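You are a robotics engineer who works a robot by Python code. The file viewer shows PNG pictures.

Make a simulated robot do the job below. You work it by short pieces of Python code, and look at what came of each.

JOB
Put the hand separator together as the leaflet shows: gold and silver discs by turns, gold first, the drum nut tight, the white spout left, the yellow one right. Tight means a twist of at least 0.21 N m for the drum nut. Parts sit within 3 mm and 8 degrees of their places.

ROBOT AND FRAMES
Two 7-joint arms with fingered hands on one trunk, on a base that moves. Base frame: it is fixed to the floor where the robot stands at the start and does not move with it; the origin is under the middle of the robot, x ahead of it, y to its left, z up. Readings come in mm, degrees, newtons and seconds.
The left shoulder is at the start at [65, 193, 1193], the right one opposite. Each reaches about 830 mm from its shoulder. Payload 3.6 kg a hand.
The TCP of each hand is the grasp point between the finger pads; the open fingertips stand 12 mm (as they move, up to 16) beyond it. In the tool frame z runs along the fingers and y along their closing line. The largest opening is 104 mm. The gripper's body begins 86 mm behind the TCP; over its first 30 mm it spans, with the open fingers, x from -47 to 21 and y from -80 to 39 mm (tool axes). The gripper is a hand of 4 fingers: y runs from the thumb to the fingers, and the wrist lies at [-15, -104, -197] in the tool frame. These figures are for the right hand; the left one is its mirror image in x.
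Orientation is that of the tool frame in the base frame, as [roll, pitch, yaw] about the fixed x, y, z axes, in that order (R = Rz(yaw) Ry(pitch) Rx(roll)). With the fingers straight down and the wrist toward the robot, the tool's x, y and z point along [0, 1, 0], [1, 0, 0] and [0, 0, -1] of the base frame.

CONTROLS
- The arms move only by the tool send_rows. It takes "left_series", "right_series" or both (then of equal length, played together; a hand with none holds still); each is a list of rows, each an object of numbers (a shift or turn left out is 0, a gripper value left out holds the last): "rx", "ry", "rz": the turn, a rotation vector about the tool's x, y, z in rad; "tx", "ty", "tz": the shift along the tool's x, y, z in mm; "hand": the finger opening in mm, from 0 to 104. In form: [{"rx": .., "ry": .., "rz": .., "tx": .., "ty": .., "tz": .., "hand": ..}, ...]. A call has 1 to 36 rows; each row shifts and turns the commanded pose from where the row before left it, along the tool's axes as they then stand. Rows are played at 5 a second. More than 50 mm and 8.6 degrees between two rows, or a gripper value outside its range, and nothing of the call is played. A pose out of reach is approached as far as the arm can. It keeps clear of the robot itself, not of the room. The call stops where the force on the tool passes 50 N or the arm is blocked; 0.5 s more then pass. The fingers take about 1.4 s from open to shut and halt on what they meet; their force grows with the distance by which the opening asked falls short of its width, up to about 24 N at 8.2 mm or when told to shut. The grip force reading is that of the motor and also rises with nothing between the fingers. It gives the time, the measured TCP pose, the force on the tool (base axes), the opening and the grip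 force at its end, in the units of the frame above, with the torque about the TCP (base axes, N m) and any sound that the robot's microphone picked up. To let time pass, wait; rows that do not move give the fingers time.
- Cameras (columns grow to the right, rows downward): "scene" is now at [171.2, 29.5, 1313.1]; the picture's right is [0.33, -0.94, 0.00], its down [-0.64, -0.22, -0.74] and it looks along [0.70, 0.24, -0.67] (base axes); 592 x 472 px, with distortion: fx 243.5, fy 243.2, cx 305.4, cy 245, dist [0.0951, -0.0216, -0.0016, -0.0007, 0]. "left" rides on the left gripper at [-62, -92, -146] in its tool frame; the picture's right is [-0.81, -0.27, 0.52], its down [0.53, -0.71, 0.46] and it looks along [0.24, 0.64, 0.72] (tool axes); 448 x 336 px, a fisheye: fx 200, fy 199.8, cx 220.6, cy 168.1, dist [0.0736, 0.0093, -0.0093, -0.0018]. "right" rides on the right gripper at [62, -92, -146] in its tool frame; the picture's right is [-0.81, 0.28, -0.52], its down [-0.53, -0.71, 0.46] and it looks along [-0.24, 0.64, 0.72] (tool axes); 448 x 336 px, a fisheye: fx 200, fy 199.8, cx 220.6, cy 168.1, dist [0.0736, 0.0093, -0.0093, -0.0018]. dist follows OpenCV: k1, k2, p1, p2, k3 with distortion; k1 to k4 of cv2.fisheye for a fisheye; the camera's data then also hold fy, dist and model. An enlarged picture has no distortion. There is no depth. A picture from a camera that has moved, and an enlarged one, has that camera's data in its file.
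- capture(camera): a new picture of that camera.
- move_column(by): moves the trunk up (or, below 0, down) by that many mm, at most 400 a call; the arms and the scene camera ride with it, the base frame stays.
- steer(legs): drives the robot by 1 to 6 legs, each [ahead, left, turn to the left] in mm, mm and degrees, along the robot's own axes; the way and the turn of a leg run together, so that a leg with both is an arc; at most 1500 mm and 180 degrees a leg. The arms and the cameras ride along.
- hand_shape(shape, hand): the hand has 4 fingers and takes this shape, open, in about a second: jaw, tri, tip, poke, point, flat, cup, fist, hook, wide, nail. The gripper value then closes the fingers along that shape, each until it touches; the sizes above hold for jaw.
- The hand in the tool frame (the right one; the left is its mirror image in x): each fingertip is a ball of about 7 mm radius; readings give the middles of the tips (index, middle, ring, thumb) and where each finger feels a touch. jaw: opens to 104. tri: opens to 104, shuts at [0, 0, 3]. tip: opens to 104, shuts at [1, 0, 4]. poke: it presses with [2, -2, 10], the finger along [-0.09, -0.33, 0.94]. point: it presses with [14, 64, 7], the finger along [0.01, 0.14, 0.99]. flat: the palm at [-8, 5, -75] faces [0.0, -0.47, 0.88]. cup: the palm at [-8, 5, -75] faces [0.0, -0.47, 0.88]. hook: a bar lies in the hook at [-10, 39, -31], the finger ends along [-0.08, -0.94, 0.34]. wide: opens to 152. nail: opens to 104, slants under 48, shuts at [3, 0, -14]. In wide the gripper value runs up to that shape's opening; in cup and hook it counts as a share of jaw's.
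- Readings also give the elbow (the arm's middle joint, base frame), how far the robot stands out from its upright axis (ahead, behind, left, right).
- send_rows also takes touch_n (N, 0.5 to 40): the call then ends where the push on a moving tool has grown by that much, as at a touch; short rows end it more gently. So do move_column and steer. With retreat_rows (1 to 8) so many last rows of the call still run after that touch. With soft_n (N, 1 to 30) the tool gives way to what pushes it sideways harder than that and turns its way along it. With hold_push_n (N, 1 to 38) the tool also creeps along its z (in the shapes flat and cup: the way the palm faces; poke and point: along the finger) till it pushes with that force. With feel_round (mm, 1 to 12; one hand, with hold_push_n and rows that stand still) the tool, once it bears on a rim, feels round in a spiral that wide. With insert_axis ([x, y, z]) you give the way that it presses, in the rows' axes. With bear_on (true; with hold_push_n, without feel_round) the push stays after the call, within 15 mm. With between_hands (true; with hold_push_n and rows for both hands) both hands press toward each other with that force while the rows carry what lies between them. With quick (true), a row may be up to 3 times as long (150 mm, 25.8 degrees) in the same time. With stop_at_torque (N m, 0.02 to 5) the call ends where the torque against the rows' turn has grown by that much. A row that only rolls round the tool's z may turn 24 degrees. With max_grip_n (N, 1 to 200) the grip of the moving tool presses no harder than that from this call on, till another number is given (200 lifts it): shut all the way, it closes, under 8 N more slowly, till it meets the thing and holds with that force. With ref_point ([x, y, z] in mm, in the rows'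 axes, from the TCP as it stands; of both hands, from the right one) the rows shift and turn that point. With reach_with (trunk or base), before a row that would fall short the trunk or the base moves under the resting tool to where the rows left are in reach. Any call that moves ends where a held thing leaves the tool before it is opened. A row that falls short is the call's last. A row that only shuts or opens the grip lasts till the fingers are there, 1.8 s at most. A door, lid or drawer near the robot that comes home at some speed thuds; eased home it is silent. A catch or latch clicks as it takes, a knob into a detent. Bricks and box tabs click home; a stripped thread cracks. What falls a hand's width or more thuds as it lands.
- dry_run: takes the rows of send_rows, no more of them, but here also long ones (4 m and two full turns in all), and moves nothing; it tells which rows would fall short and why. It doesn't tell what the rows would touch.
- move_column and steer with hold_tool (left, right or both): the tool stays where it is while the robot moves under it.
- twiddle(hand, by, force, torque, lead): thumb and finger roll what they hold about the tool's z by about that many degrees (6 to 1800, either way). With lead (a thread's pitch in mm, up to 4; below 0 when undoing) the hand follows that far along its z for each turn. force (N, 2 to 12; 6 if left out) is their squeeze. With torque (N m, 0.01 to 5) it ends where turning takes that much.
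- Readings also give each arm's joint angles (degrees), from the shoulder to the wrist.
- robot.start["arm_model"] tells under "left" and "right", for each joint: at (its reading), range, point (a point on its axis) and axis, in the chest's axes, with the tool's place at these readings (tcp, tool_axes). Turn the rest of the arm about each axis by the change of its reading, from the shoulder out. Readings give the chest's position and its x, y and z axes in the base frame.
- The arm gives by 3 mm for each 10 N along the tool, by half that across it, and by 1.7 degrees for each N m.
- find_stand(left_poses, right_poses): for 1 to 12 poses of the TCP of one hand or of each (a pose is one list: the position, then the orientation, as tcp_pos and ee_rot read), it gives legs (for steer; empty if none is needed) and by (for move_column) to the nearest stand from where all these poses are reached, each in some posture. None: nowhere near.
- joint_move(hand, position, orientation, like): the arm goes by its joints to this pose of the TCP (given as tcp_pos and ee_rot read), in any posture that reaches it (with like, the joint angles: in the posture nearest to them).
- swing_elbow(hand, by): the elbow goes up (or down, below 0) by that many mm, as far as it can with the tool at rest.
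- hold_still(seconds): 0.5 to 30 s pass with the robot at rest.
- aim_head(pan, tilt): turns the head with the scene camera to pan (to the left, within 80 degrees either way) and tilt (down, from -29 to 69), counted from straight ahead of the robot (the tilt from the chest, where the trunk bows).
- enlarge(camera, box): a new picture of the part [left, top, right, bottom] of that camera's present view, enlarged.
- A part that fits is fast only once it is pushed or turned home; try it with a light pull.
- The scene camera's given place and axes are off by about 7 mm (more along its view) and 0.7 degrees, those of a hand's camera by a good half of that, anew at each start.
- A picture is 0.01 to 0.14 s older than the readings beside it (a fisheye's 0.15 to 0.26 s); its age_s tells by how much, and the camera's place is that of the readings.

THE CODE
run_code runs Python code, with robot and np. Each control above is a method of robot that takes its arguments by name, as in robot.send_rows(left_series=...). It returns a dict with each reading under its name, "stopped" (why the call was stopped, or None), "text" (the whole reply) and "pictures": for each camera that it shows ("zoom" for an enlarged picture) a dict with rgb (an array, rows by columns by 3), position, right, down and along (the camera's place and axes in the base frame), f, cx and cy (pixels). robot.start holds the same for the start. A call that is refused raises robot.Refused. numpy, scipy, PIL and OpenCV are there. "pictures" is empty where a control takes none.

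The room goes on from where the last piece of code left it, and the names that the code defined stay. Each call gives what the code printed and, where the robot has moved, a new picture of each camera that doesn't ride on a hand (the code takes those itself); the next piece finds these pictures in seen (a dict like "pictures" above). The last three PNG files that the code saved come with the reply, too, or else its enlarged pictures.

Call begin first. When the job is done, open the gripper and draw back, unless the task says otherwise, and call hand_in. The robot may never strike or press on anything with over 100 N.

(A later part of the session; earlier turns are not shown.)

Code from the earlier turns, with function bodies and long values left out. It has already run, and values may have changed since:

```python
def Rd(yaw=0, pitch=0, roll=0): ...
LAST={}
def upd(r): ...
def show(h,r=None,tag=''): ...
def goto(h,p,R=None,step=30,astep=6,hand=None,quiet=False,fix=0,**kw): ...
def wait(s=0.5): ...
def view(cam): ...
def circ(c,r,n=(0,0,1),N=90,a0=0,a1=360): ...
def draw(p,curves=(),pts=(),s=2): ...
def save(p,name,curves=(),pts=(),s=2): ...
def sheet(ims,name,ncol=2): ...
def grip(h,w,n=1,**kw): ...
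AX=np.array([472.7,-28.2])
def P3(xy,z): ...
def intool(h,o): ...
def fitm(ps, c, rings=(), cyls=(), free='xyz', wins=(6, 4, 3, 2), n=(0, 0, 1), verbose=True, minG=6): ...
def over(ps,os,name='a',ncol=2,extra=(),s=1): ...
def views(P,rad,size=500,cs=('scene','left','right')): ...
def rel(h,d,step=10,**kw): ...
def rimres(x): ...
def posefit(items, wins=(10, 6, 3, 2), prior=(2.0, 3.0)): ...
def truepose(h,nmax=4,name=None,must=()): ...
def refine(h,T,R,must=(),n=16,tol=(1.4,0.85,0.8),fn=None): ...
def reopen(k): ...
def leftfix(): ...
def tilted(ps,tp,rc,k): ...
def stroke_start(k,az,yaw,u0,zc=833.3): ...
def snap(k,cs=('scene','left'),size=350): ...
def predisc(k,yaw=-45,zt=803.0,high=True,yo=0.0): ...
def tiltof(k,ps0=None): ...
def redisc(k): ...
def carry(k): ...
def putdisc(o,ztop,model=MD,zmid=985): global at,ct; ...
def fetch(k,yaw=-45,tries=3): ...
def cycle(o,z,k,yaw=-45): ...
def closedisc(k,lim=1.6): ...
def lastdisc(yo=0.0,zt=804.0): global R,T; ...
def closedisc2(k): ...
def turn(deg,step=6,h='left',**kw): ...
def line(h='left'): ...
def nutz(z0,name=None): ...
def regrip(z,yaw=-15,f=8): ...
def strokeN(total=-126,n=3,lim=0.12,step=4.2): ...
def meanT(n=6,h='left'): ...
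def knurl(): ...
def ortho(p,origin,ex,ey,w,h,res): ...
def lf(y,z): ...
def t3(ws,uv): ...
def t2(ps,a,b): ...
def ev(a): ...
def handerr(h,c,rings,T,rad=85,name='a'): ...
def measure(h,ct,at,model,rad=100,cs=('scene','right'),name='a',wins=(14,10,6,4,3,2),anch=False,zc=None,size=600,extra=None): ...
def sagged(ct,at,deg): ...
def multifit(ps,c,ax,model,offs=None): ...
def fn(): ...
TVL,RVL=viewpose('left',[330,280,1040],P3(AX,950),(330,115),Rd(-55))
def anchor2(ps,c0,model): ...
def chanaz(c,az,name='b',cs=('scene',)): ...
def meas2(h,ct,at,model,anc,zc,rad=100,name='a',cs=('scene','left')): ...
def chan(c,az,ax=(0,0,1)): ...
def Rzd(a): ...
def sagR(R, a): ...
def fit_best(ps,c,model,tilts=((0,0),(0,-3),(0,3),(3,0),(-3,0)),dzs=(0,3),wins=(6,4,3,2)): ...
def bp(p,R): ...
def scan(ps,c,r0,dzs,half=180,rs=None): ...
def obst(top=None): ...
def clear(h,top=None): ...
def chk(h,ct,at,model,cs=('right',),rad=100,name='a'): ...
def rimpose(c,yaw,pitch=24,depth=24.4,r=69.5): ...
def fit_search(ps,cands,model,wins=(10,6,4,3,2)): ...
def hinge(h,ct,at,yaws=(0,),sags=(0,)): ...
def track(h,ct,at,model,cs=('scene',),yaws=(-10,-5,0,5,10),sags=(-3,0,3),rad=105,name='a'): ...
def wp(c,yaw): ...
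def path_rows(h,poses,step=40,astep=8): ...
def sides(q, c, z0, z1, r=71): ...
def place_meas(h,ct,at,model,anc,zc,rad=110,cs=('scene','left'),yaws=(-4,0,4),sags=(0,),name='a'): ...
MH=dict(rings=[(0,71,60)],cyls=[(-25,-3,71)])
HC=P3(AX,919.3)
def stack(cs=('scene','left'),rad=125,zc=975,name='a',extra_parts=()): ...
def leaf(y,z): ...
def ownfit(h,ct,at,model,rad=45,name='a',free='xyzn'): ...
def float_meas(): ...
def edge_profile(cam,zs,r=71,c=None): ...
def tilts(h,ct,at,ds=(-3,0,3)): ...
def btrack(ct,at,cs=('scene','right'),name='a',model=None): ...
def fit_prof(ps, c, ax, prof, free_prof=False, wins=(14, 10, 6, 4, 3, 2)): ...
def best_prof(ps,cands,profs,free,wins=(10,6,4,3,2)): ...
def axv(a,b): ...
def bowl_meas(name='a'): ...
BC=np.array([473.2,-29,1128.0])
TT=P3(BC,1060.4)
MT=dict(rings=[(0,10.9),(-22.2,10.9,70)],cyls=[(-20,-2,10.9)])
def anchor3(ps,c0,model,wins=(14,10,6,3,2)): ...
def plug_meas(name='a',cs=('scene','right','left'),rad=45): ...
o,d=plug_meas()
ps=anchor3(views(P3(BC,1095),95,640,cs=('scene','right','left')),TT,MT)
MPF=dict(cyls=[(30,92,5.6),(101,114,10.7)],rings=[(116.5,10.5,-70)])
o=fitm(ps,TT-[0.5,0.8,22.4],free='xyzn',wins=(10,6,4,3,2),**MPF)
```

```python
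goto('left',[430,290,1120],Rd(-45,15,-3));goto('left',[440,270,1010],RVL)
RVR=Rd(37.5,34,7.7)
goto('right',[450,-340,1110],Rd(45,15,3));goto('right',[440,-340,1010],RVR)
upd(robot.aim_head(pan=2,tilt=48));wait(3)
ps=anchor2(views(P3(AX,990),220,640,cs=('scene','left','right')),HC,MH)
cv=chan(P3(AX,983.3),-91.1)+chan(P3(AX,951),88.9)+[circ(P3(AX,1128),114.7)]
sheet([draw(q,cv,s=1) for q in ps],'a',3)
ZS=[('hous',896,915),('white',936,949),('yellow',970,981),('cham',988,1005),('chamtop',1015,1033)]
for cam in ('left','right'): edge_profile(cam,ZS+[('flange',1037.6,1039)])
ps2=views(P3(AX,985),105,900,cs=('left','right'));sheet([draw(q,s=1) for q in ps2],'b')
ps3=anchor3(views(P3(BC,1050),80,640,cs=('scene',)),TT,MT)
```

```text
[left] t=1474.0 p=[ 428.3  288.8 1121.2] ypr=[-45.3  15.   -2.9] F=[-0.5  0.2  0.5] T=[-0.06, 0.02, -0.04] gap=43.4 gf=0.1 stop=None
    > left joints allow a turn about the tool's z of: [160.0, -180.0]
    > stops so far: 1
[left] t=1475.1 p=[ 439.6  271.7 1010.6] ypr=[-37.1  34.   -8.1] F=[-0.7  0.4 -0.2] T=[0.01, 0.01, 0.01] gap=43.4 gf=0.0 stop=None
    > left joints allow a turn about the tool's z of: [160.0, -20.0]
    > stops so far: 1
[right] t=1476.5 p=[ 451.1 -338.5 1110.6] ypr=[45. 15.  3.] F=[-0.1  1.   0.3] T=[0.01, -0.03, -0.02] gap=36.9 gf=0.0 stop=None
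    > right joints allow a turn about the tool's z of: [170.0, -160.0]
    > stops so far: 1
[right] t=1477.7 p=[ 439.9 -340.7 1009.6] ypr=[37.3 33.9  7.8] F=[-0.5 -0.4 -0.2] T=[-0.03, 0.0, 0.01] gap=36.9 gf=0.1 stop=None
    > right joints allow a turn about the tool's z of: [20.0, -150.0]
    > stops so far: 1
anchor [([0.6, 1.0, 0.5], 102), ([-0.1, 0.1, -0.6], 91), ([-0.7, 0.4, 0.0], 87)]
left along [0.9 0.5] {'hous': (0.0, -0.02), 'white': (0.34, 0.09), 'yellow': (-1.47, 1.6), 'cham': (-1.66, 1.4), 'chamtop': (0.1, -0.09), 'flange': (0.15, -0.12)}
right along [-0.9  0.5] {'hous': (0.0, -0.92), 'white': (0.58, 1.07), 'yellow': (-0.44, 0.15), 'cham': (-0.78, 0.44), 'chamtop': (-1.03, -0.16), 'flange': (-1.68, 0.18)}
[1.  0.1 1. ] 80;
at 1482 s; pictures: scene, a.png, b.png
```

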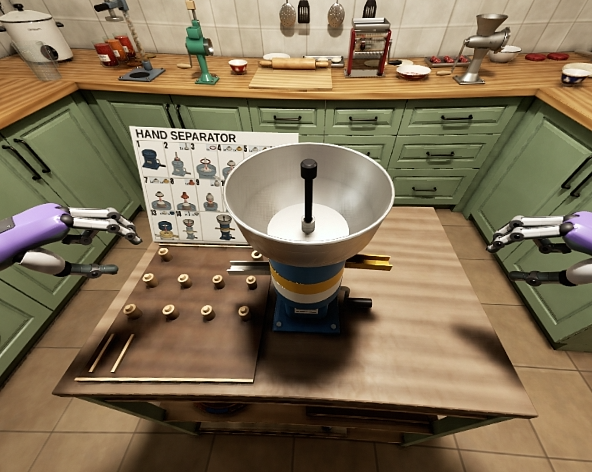

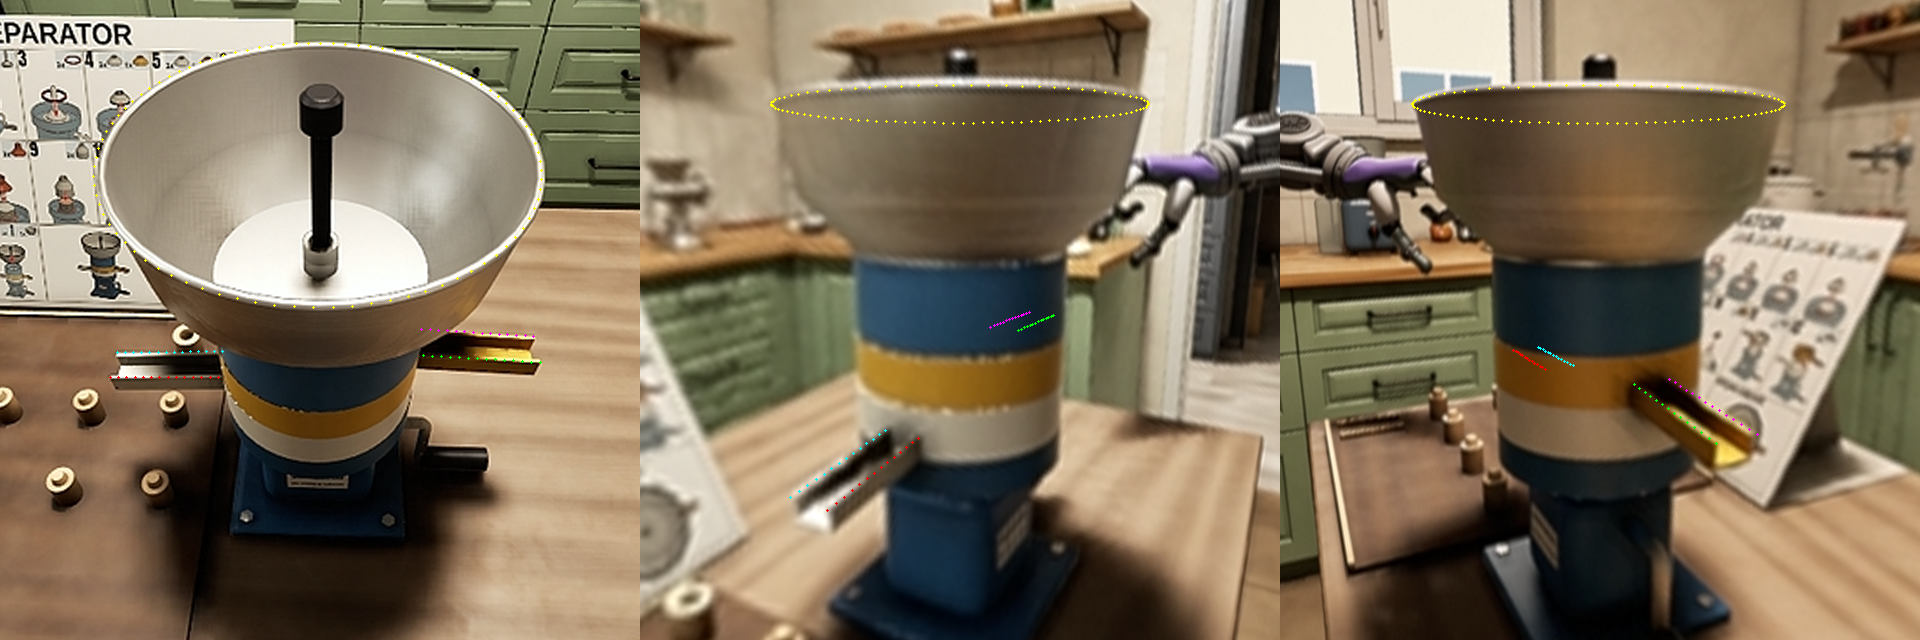

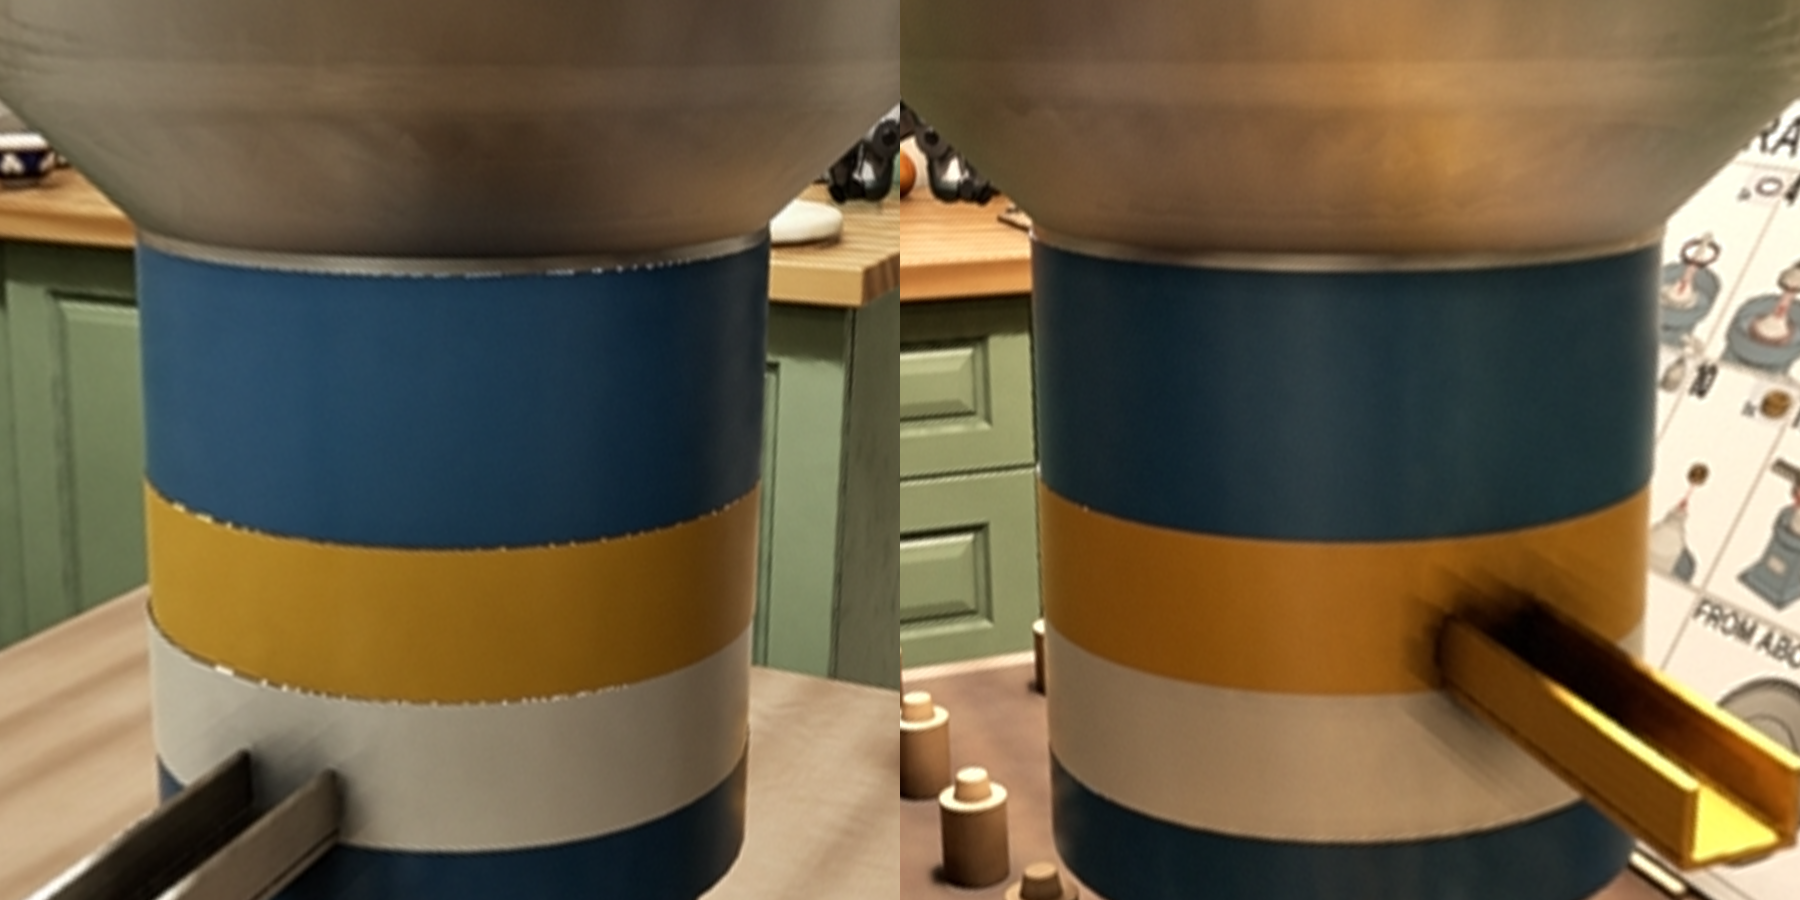

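```python
goto('left',[370,330,1060],Rd(-35,25,-5));goto('right',[370,-400,1060],Rd(35,25,5))
grip('left',90,n=1);grip('right',90,n=1);wait(3);show('left');show('right')
p=view('scene');save(p,'s',s=2)
```

```text
[left] t=1483.0 p=[ 368.7  328.6 1060.3] ypr=[-34.9  24.8  -4.8] F=[0.8 0.6 0.3] T=[0.03, 0.06, -0.02] gap=43.4 gf=0.1 stop=None
    > left joints allow a turn about the tool's z of: [160.0, -60.0]
    > stops so far: 1
[right] t=1484.2 p=[ 369.2 -399.3 1057.8] ypr=[34.9 25.2  5.2] F=[ 0.6  1.1 -0.5] T=[0.0, 0.03, 0.0] gap=36.9 gf=0.0 stop=None
    > right joints allow a turn about the tool's z of: [30.0, -160.0]
    > stops so far: 1
[left] t=1489.5 p=[ 368.6  328.6 1060.5] ypr=[-34.8  24.8  -4.8] F=[-0.   0.4  0.5] T=[-0.02, 0.0, -0.02] gap=90.2 gf=0.1 stop=None
    > left_mean force: [0.08, -0.06, -0.06]
    > right_mean force: [-0.14, 0.08, -0.05]
    > stops so far: 1
[right] t=1489.5 p=[ 369.5 -399.  1057.7] ypr=[35.  25.3  5.2] F=[ 1.1 -0.1  0.9] T=[0.01, 0.02, 0.04] gap=91.5 gf=0.1 stop=None
    > left_mean force: [0.08, -0.06, -0.06]
    > right_mean force: [-0.14, 0.08, -0.05]
    > stops so far: 1
at 1490 s; pictures: scene, s.png
```

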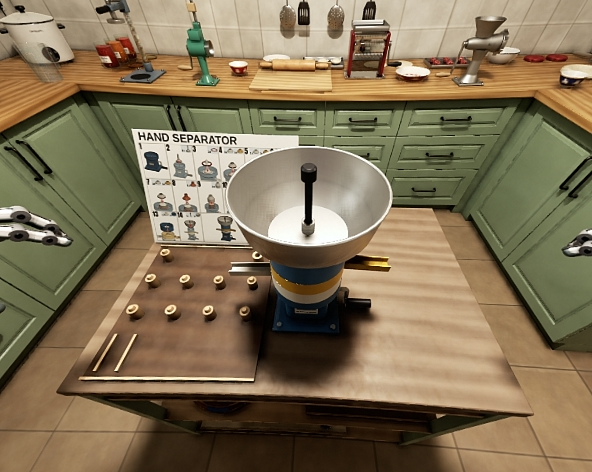

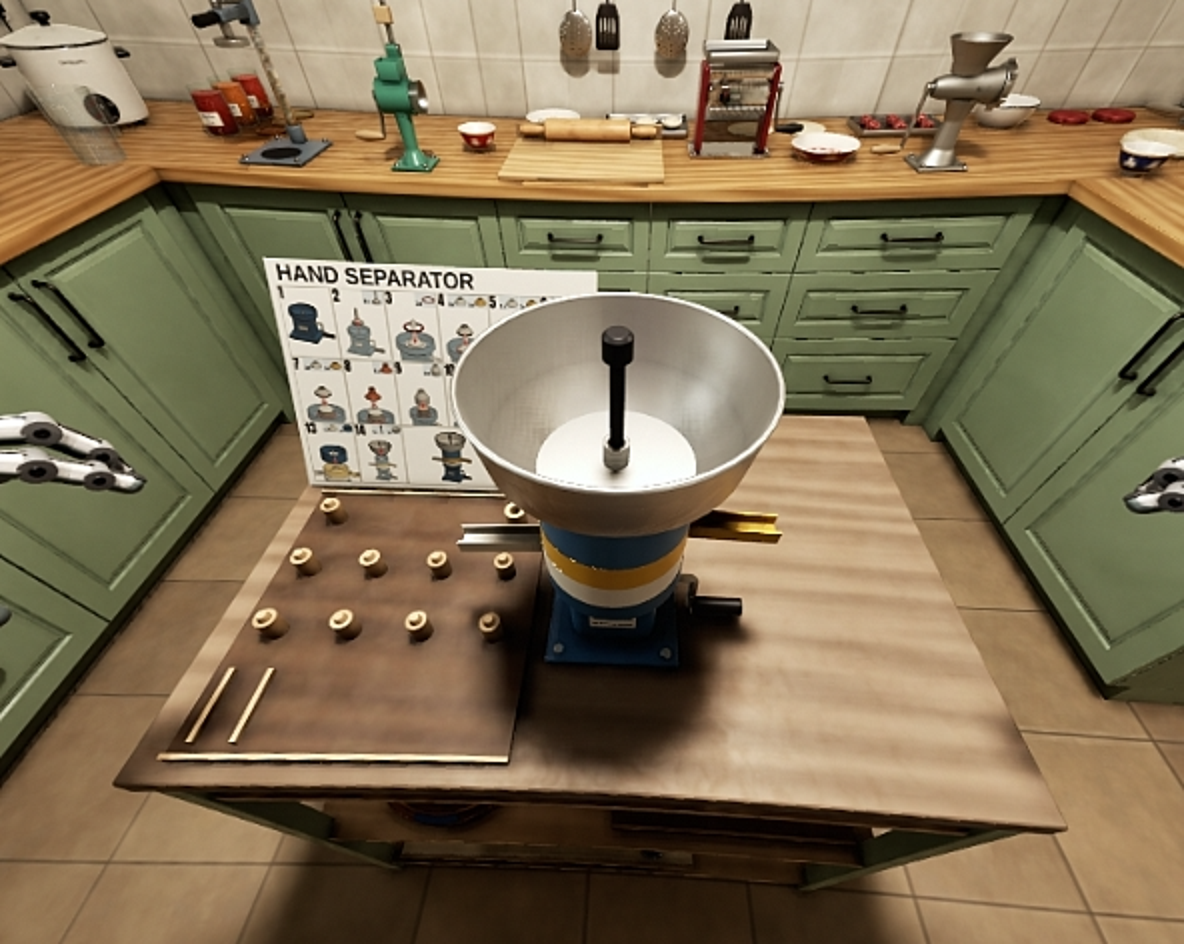

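Request:
hand_in()

```text
Handed in.
```

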